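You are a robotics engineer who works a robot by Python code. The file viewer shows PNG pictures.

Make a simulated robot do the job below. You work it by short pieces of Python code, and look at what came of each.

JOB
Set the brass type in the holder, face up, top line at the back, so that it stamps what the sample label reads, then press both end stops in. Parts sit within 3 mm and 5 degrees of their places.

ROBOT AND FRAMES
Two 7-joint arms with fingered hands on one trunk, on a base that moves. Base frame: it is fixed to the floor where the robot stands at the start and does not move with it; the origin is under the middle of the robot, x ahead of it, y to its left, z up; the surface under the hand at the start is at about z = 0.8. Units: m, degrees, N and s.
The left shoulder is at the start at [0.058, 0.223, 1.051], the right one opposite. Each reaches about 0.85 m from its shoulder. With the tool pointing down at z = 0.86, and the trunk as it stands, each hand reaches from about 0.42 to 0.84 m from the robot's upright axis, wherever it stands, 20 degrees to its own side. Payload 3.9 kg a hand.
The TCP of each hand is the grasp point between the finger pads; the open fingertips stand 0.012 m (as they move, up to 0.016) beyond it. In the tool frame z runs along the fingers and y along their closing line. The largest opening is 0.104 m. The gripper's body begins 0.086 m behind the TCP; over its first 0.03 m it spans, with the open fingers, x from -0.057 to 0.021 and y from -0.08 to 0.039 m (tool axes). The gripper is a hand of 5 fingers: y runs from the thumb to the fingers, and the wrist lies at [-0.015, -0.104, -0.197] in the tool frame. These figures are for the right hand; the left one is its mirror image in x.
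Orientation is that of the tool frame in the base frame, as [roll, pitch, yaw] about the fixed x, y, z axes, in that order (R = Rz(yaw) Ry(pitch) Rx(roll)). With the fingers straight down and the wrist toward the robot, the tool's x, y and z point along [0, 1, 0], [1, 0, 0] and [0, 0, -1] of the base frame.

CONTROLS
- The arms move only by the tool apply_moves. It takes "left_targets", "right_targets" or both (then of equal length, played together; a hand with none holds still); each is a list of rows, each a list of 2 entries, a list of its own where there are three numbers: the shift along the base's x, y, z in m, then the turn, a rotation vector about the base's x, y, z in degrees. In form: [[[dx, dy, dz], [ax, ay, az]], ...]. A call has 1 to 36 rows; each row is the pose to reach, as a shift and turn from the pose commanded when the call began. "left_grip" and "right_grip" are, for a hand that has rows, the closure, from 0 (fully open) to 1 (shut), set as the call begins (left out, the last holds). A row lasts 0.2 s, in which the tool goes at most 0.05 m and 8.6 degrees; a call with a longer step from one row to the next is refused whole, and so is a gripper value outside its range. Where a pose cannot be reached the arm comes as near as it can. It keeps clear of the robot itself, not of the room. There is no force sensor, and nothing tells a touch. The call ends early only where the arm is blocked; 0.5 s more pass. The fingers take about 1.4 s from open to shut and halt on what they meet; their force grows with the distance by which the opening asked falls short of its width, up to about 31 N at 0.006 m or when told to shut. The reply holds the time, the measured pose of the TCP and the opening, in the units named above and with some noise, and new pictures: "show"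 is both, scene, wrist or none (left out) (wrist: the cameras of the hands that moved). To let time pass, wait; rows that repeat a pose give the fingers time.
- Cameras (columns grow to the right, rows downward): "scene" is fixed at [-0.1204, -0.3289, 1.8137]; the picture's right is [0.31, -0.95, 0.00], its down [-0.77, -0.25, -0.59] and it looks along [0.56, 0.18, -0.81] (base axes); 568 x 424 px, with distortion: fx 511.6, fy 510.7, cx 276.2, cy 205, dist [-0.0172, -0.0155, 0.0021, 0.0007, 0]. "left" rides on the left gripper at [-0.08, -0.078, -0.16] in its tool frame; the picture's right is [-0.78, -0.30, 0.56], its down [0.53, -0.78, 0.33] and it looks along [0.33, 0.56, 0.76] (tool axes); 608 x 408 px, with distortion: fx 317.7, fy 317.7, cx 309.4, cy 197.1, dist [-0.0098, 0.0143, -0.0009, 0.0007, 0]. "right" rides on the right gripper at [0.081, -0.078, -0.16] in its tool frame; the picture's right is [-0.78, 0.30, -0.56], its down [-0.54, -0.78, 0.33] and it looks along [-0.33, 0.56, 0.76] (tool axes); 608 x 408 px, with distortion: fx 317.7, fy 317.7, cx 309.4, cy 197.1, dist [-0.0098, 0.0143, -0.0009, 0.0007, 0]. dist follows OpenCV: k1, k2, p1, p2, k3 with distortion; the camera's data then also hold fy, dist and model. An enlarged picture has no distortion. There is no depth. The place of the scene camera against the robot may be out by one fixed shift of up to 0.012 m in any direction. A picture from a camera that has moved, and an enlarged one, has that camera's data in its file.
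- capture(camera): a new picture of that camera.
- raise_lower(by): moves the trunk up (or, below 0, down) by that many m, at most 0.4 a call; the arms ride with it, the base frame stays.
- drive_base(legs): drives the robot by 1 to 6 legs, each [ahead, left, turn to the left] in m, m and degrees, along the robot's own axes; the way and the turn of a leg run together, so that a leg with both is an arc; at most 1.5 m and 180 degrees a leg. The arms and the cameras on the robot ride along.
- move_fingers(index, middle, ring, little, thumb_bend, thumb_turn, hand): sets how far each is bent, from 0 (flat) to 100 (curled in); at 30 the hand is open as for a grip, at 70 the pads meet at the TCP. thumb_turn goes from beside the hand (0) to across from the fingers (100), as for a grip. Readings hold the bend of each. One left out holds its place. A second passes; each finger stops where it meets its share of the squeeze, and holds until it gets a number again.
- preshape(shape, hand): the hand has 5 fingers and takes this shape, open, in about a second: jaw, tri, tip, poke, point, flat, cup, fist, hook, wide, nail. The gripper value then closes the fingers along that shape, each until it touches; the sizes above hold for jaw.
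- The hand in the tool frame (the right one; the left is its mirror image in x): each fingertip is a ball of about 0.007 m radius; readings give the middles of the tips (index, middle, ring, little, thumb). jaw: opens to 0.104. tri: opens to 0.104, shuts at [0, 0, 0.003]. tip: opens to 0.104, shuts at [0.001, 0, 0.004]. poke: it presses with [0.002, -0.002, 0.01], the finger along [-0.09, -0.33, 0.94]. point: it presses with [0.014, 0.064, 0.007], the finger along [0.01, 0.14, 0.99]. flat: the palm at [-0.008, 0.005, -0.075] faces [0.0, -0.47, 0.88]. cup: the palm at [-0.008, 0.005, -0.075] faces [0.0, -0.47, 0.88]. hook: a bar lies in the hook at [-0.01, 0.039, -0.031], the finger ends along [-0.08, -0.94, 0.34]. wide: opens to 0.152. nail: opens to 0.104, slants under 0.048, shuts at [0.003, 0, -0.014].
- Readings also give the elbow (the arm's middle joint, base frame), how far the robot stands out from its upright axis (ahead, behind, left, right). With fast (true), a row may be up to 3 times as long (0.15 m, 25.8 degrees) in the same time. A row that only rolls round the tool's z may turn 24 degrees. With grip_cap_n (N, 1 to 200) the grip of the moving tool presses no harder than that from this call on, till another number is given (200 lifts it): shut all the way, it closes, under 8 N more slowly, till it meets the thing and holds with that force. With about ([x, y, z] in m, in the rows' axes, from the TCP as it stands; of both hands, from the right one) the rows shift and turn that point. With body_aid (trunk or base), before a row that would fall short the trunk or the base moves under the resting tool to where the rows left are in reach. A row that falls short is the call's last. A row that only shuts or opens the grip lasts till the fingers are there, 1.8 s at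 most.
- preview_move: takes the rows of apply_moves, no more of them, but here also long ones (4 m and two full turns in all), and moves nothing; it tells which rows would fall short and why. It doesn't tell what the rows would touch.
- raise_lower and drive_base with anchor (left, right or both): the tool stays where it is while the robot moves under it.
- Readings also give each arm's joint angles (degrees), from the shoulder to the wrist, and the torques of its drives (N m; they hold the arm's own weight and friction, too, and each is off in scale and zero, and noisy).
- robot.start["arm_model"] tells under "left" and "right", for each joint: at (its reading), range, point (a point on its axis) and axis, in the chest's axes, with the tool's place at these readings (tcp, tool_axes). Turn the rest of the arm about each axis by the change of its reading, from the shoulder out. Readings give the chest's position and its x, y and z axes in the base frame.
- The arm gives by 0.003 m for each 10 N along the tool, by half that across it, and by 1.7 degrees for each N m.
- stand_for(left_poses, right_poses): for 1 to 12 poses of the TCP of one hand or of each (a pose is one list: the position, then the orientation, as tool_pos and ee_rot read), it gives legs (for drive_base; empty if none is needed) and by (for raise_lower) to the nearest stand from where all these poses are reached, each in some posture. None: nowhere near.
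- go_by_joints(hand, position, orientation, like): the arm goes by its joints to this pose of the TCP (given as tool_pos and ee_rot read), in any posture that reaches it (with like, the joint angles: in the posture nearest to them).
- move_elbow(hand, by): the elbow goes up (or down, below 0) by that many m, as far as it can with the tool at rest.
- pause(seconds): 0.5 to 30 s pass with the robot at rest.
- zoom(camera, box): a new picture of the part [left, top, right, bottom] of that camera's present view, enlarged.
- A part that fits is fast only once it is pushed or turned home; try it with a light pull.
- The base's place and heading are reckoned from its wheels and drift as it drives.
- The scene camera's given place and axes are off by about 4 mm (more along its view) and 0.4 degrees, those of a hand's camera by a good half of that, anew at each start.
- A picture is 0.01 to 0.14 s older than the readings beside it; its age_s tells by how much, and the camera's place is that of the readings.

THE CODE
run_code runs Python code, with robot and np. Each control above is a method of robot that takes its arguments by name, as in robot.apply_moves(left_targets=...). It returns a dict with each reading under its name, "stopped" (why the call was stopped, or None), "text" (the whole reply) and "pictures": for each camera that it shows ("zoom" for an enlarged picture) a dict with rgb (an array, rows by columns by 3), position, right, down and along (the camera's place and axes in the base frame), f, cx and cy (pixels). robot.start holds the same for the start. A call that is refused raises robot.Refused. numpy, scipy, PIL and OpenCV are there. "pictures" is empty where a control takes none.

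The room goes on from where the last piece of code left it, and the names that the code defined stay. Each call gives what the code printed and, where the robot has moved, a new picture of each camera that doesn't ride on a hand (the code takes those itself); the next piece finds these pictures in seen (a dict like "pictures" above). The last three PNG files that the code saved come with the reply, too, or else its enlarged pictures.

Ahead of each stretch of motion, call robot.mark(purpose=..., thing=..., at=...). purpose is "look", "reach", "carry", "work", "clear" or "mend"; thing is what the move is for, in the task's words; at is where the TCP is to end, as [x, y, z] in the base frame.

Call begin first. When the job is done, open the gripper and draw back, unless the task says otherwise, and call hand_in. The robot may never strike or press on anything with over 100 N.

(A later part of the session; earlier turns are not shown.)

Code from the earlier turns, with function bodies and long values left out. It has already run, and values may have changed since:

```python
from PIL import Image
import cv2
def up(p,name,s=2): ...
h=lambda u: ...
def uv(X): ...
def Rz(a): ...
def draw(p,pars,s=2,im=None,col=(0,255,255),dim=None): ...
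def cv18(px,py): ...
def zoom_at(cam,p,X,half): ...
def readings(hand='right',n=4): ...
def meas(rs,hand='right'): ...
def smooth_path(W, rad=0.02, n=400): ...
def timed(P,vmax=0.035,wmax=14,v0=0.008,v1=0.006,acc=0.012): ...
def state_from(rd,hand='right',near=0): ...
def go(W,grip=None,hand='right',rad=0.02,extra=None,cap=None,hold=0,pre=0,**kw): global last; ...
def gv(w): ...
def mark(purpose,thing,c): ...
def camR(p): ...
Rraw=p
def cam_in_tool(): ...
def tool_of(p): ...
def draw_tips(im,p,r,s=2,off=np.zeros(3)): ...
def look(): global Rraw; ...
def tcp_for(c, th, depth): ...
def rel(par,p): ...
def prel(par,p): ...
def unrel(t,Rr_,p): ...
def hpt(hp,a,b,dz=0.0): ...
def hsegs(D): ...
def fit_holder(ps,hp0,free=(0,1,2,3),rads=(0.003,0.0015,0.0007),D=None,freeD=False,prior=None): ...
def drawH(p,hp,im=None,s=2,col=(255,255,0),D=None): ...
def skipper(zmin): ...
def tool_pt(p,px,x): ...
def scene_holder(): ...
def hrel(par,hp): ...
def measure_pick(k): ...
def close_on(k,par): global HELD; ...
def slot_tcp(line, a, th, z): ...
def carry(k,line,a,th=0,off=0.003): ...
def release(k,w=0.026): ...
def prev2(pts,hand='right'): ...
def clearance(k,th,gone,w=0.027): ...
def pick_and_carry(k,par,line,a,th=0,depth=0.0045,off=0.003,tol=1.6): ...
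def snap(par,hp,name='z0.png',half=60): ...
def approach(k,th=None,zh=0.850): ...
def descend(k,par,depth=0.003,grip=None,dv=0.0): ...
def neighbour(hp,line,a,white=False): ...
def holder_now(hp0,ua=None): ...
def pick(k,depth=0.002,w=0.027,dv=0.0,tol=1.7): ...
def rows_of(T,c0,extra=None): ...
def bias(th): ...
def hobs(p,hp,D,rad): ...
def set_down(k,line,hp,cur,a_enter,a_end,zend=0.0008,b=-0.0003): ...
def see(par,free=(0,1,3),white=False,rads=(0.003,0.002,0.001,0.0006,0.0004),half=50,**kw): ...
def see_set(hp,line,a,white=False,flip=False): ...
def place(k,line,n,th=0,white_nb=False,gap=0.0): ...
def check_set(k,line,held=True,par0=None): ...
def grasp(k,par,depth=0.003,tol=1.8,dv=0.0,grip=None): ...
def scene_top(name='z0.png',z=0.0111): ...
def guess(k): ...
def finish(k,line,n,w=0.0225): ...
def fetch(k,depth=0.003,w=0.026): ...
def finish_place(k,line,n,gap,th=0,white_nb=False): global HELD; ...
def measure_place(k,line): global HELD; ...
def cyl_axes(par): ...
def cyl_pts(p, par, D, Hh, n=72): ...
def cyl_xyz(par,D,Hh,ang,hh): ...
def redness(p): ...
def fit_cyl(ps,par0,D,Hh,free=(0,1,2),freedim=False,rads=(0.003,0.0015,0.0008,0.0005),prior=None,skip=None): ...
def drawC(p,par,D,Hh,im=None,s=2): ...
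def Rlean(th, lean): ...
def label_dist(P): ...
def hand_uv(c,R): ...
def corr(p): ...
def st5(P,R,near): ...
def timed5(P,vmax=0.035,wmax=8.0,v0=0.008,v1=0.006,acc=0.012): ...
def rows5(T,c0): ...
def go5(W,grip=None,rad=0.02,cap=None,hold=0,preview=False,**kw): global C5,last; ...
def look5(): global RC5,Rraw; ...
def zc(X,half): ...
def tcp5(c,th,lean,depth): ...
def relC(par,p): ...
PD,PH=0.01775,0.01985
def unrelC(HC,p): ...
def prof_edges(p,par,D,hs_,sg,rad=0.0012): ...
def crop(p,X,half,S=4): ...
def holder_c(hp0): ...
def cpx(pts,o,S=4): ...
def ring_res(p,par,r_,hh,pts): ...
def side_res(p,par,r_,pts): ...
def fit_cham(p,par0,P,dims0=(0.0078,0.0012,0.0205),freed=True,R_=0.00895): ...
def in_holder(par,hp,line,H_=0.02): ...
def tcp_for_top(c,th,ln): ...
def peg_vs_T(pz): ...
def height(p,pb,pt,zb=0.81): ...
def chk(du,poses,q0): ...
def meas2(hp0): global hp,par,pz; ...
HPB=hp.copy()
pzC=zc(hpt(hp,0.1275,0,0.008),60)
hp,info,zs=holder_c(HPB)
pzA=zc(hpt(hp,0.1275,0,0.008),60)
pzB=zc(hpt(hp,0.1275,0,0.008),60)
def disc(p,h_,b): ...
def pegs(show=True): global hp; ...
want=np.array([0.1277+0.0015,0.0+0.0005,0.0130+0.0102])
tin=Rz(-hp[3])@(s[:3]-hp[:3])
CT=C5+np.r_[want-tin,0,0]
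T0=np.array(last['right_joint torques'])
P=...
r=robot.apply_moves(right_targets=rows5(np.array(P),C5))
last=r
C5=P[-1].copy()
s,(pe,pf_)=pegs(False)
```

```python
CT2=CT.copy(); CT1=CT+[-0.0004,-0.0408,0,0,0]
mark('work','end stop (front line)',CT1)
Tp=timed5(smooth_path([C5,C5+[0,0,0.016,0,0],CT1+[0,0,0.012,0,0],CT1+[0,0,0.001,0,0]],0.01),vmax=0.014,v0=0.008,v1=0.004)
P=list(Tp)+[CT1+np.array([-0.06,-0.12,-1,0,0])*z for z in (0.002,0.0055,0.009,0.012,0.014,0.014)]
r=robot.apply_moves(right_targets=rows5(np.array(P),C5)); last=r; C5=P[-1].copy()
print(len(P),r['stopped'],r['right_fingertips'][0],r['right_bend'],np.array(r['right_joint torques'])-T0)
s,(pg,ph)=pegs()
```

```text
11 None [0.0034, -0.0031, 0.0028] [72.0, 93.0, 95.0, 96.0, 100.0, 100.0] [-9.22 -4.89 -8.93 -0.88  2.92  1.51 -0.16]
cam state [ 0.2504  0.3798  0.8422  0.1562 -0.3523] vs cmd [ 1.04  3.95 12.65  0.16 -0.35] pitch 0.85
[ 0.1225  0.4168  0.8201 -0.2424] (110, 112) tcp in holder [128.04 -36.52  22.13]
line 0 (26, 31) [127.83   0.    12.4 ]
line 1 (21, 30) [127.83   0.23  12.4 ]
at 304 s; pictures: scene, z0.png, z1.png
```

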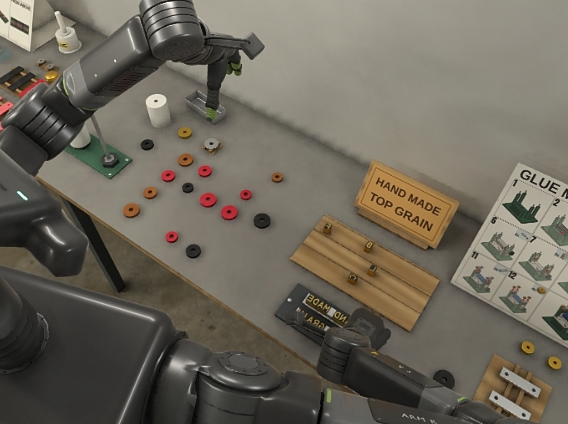

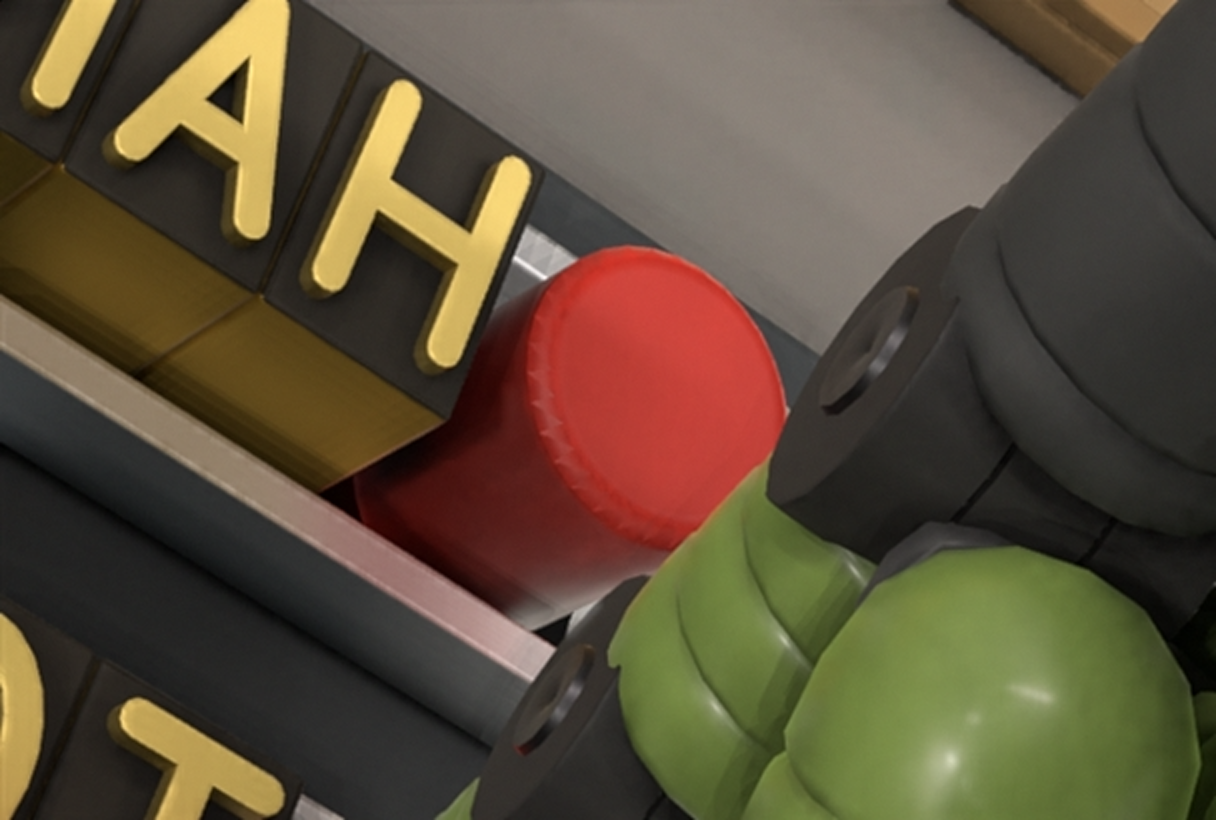

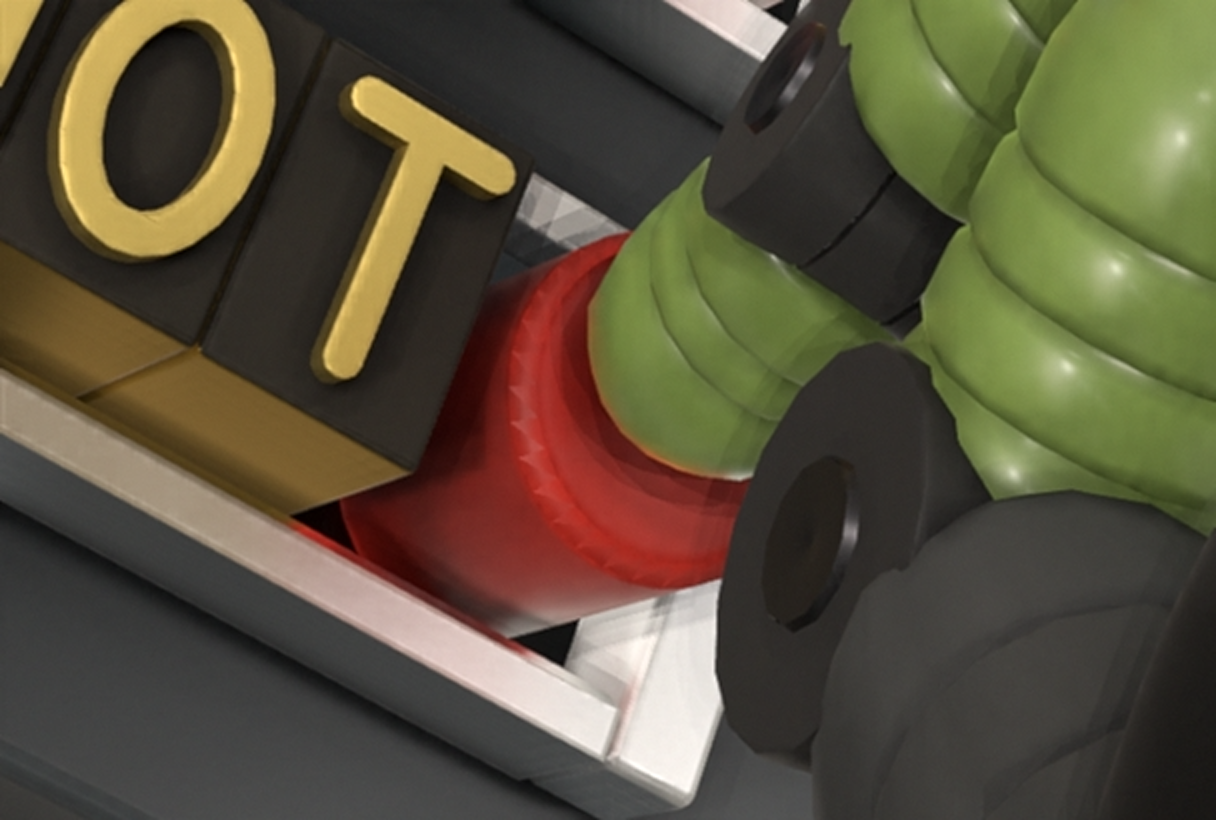

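```python
P=[CT1+np.array([-0.06,-0.12,-1,0,0])*z for z in (0.009,0.0042)]+[CT1+[-0.0012,-0.0005,-0.0042,0,0],CT1+[-0.0022,-0.0005,-0.0042,0,0]]
r=robot.apply_moves(right_targets=rows5(np.array(P),C5)); last=r; C5=P[-1].copy()
print(r['stopped'],r['right_fingertips'][0],r['right_bend'],np.array(r['right_joint torques'])-T0)
s,(pi_,pj)=pegs(False); up(pj,'z0.png')
```

```text
None [0.0023, 0.0015, 0.0026] [71.0, 93.0, 95.0, 96.0, 100.0, 100.0] [-3.2  -2.63 -2.95  0.01  0.6   0.75  0.04]
cam state [ 0.2506  0.3775  0.8428  0.2036 -0.0807] vs cmd [ 2.56  0.51  3.51  0.2  -0.08] pitch 0.12
[ 0.123   0.4179  0.8181 -0.1956] (96, 115) tcp in holder [127.66 -39.97  24.73]
line 0 (26, 31) [128.59   0.26  12.4 ]
line 1 (21, 34) [128.53   0.13  12.4 ]
at 305 s; pictures: scene, z0.png
```

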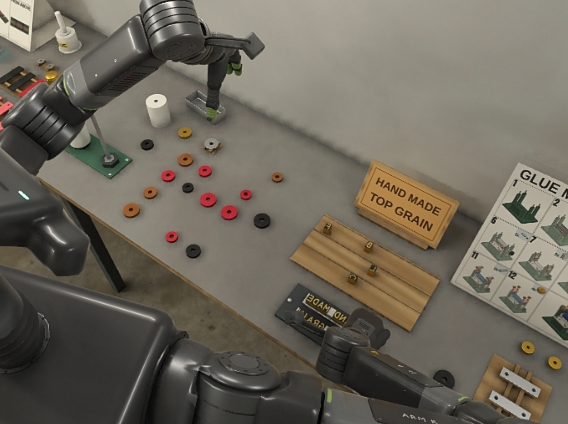

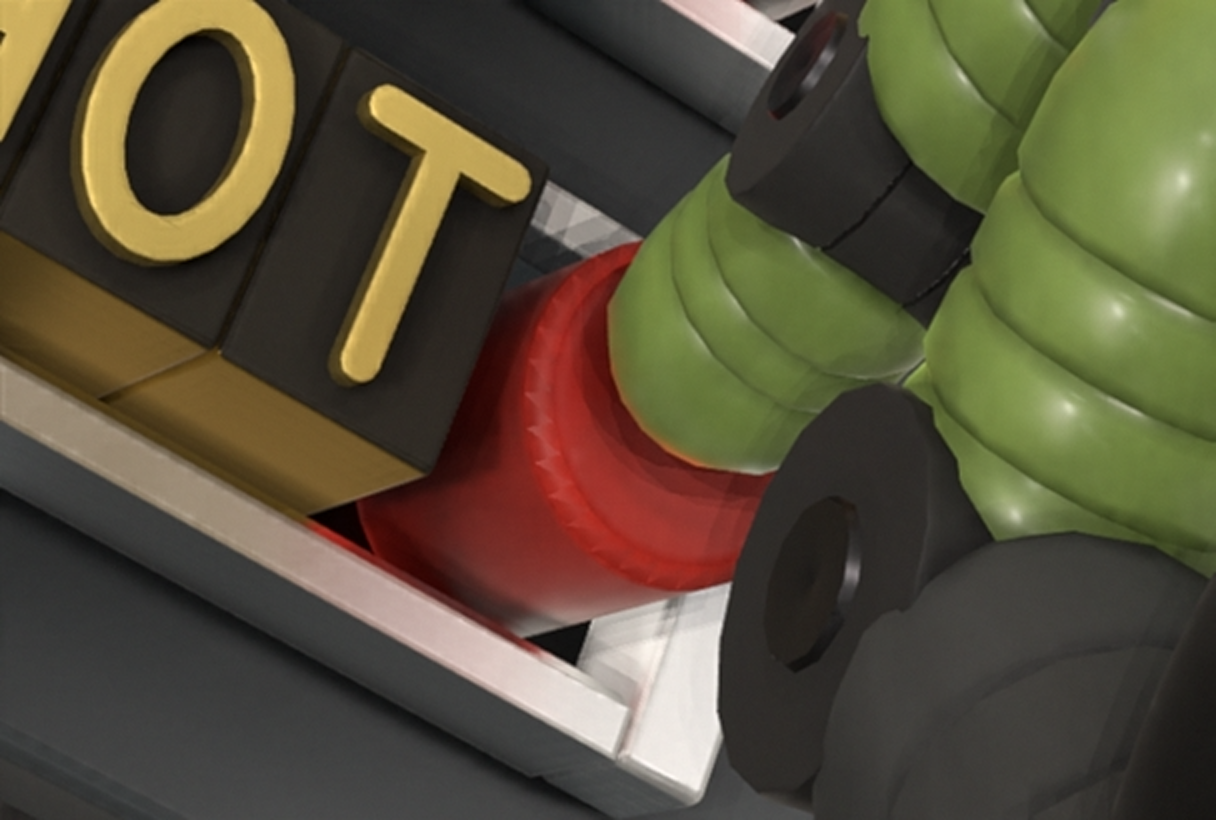

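```python
END=np.array([0.25,0.53,1.08,0,0])
mark('clear','holder with type and end stops',END)
r=go5([C5+[0.0015,0,0.006,0,0],C5+[0.0015,0,0.06,0,0],END],rad=0.04,vmax=0.045,v0=0.006,v1=0.012)
r=robot.preshape(shape='jaw',hand='right'); last=r; print(r['right_width'],r['left_width'])
hs1,zs=scene_top('z0.png'); Sraw=robot.capture(camera='scene')['pictures']['scene']
a=cv2.resize(Sraw['rgb'],None,fx=2,fy=2,interpolation=cv2.INTER_CUBIC); Image.fromarray(a).save('z1.png')
s=look5(); up(Rraw,'z2.png')
```

```text
t 307.3 rows 10 stop None at [ 0.25    0.5291  1.078   0.2014 -0.2   ] err [ 0.  -0.9 -2.   0.2 -0.2] w 0.0 tips [0.0025, 0.0002, 0.003] [0.0054, -0.0032, -0.0415]
0.0972 0.1037
[0.1235 0.4086 0.823  0.0338] (231, 231)
cam state [ 0.2519  0.5306  1.0787  0.1012 -0.109 ] vs cmd [ 1.89  0.59 -1.33  0.1  -0.11] pitch -0.2
at 313 s; pictures: scene, z0.png, z1.png, z2.png
```

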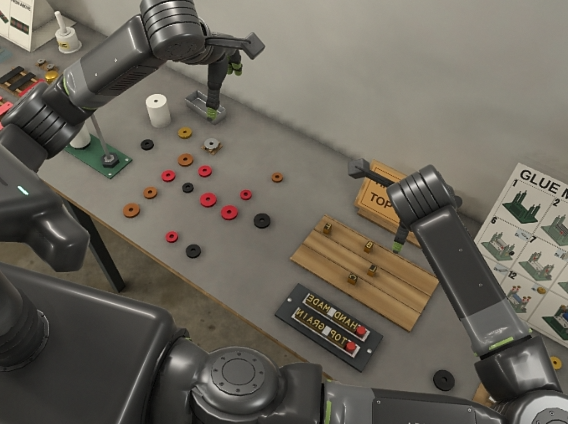

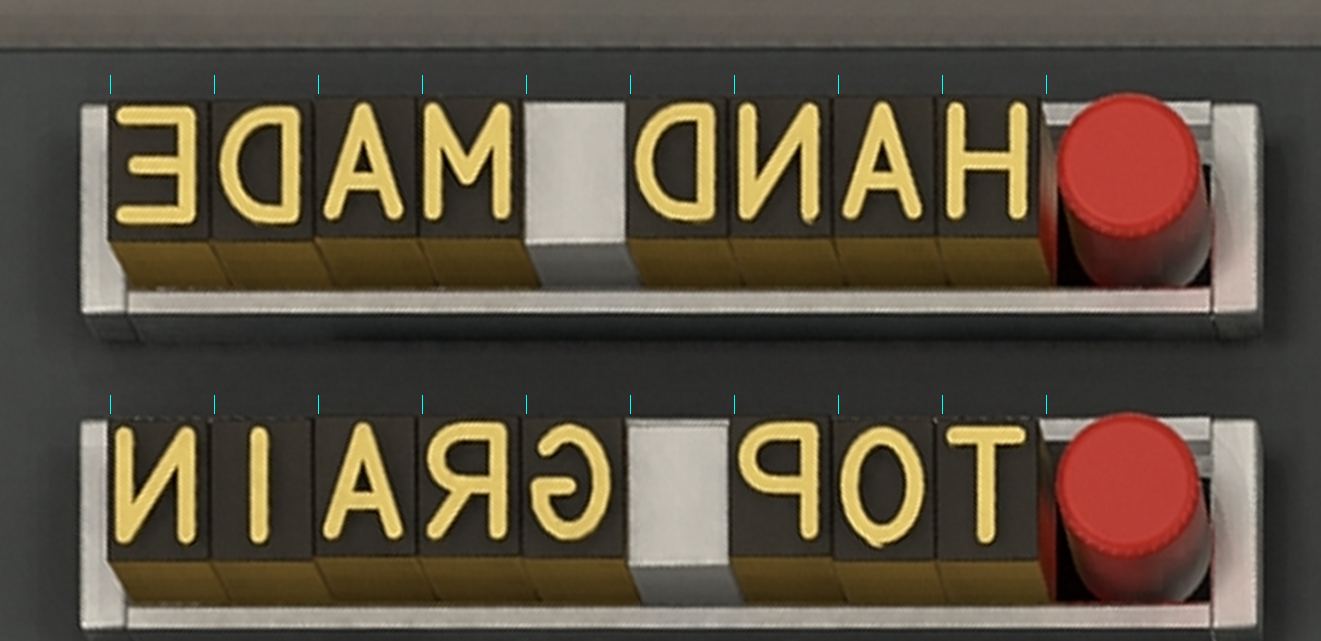

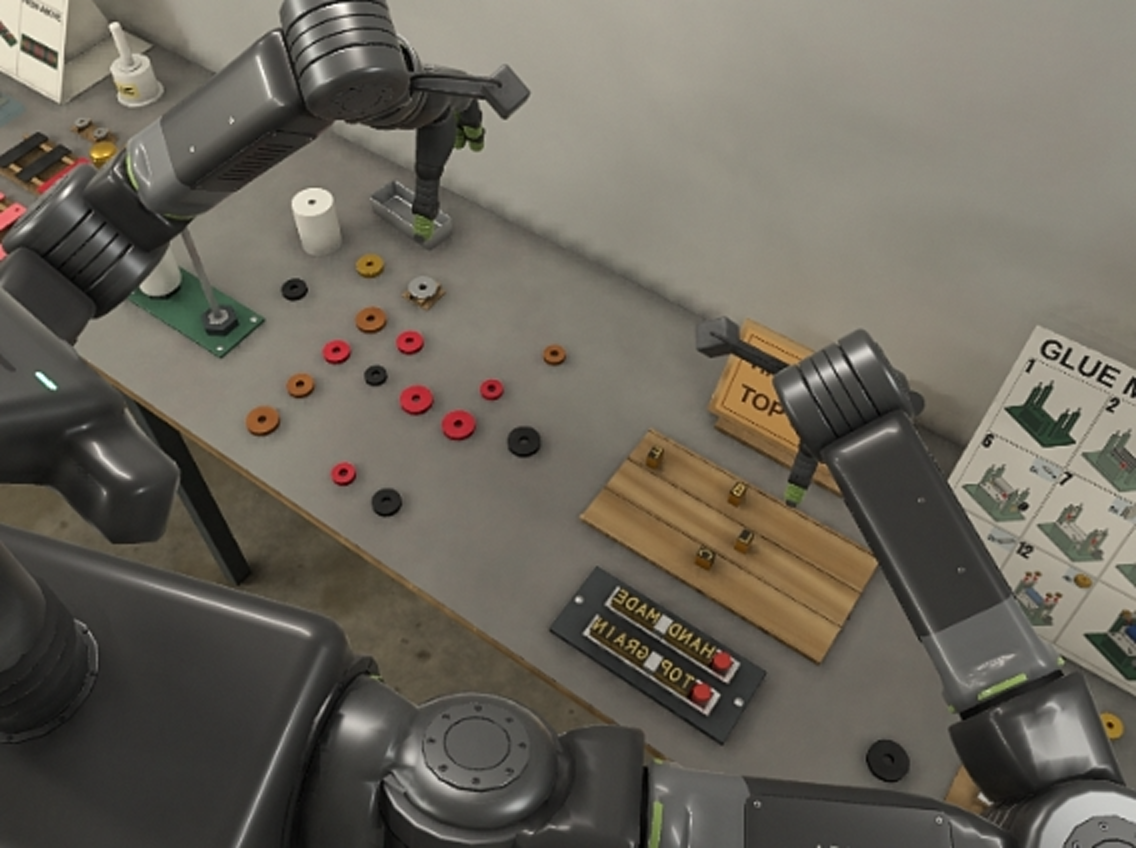

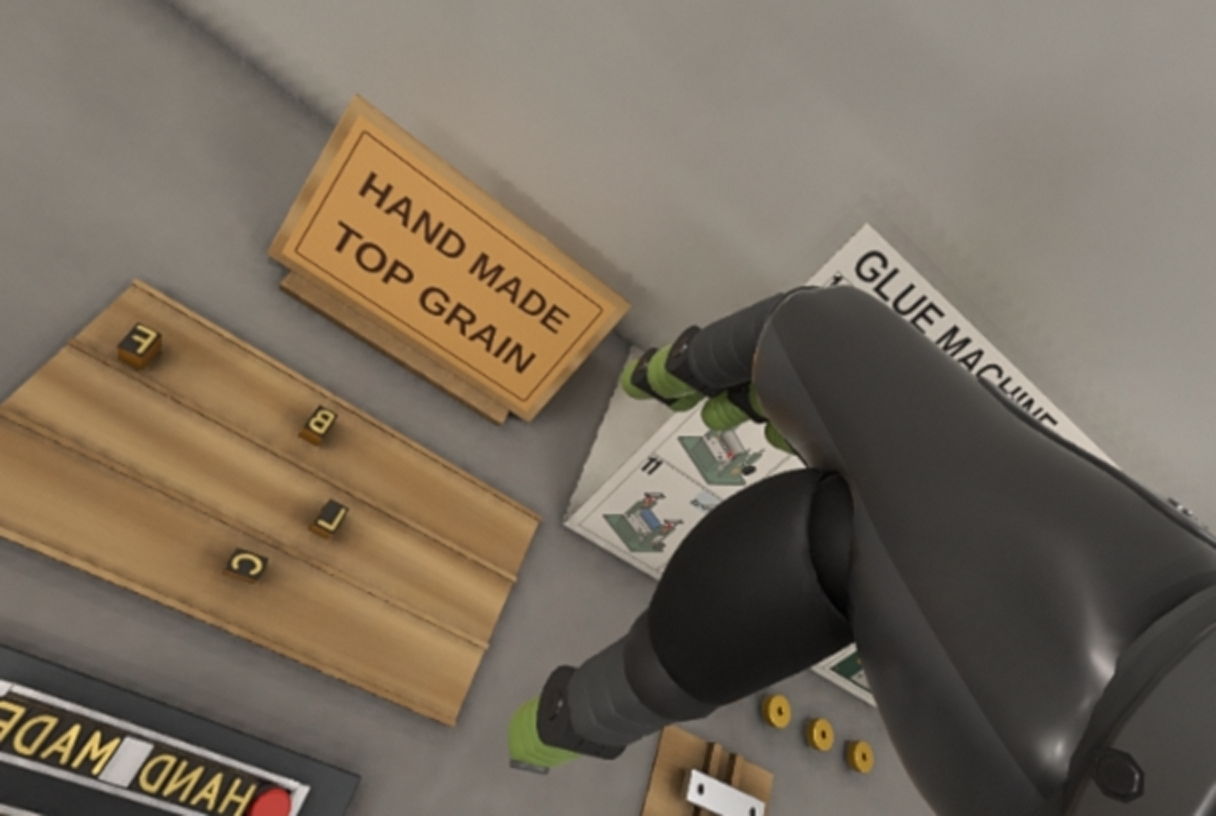

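Request:
hand_in()

```text
Handed in.
```

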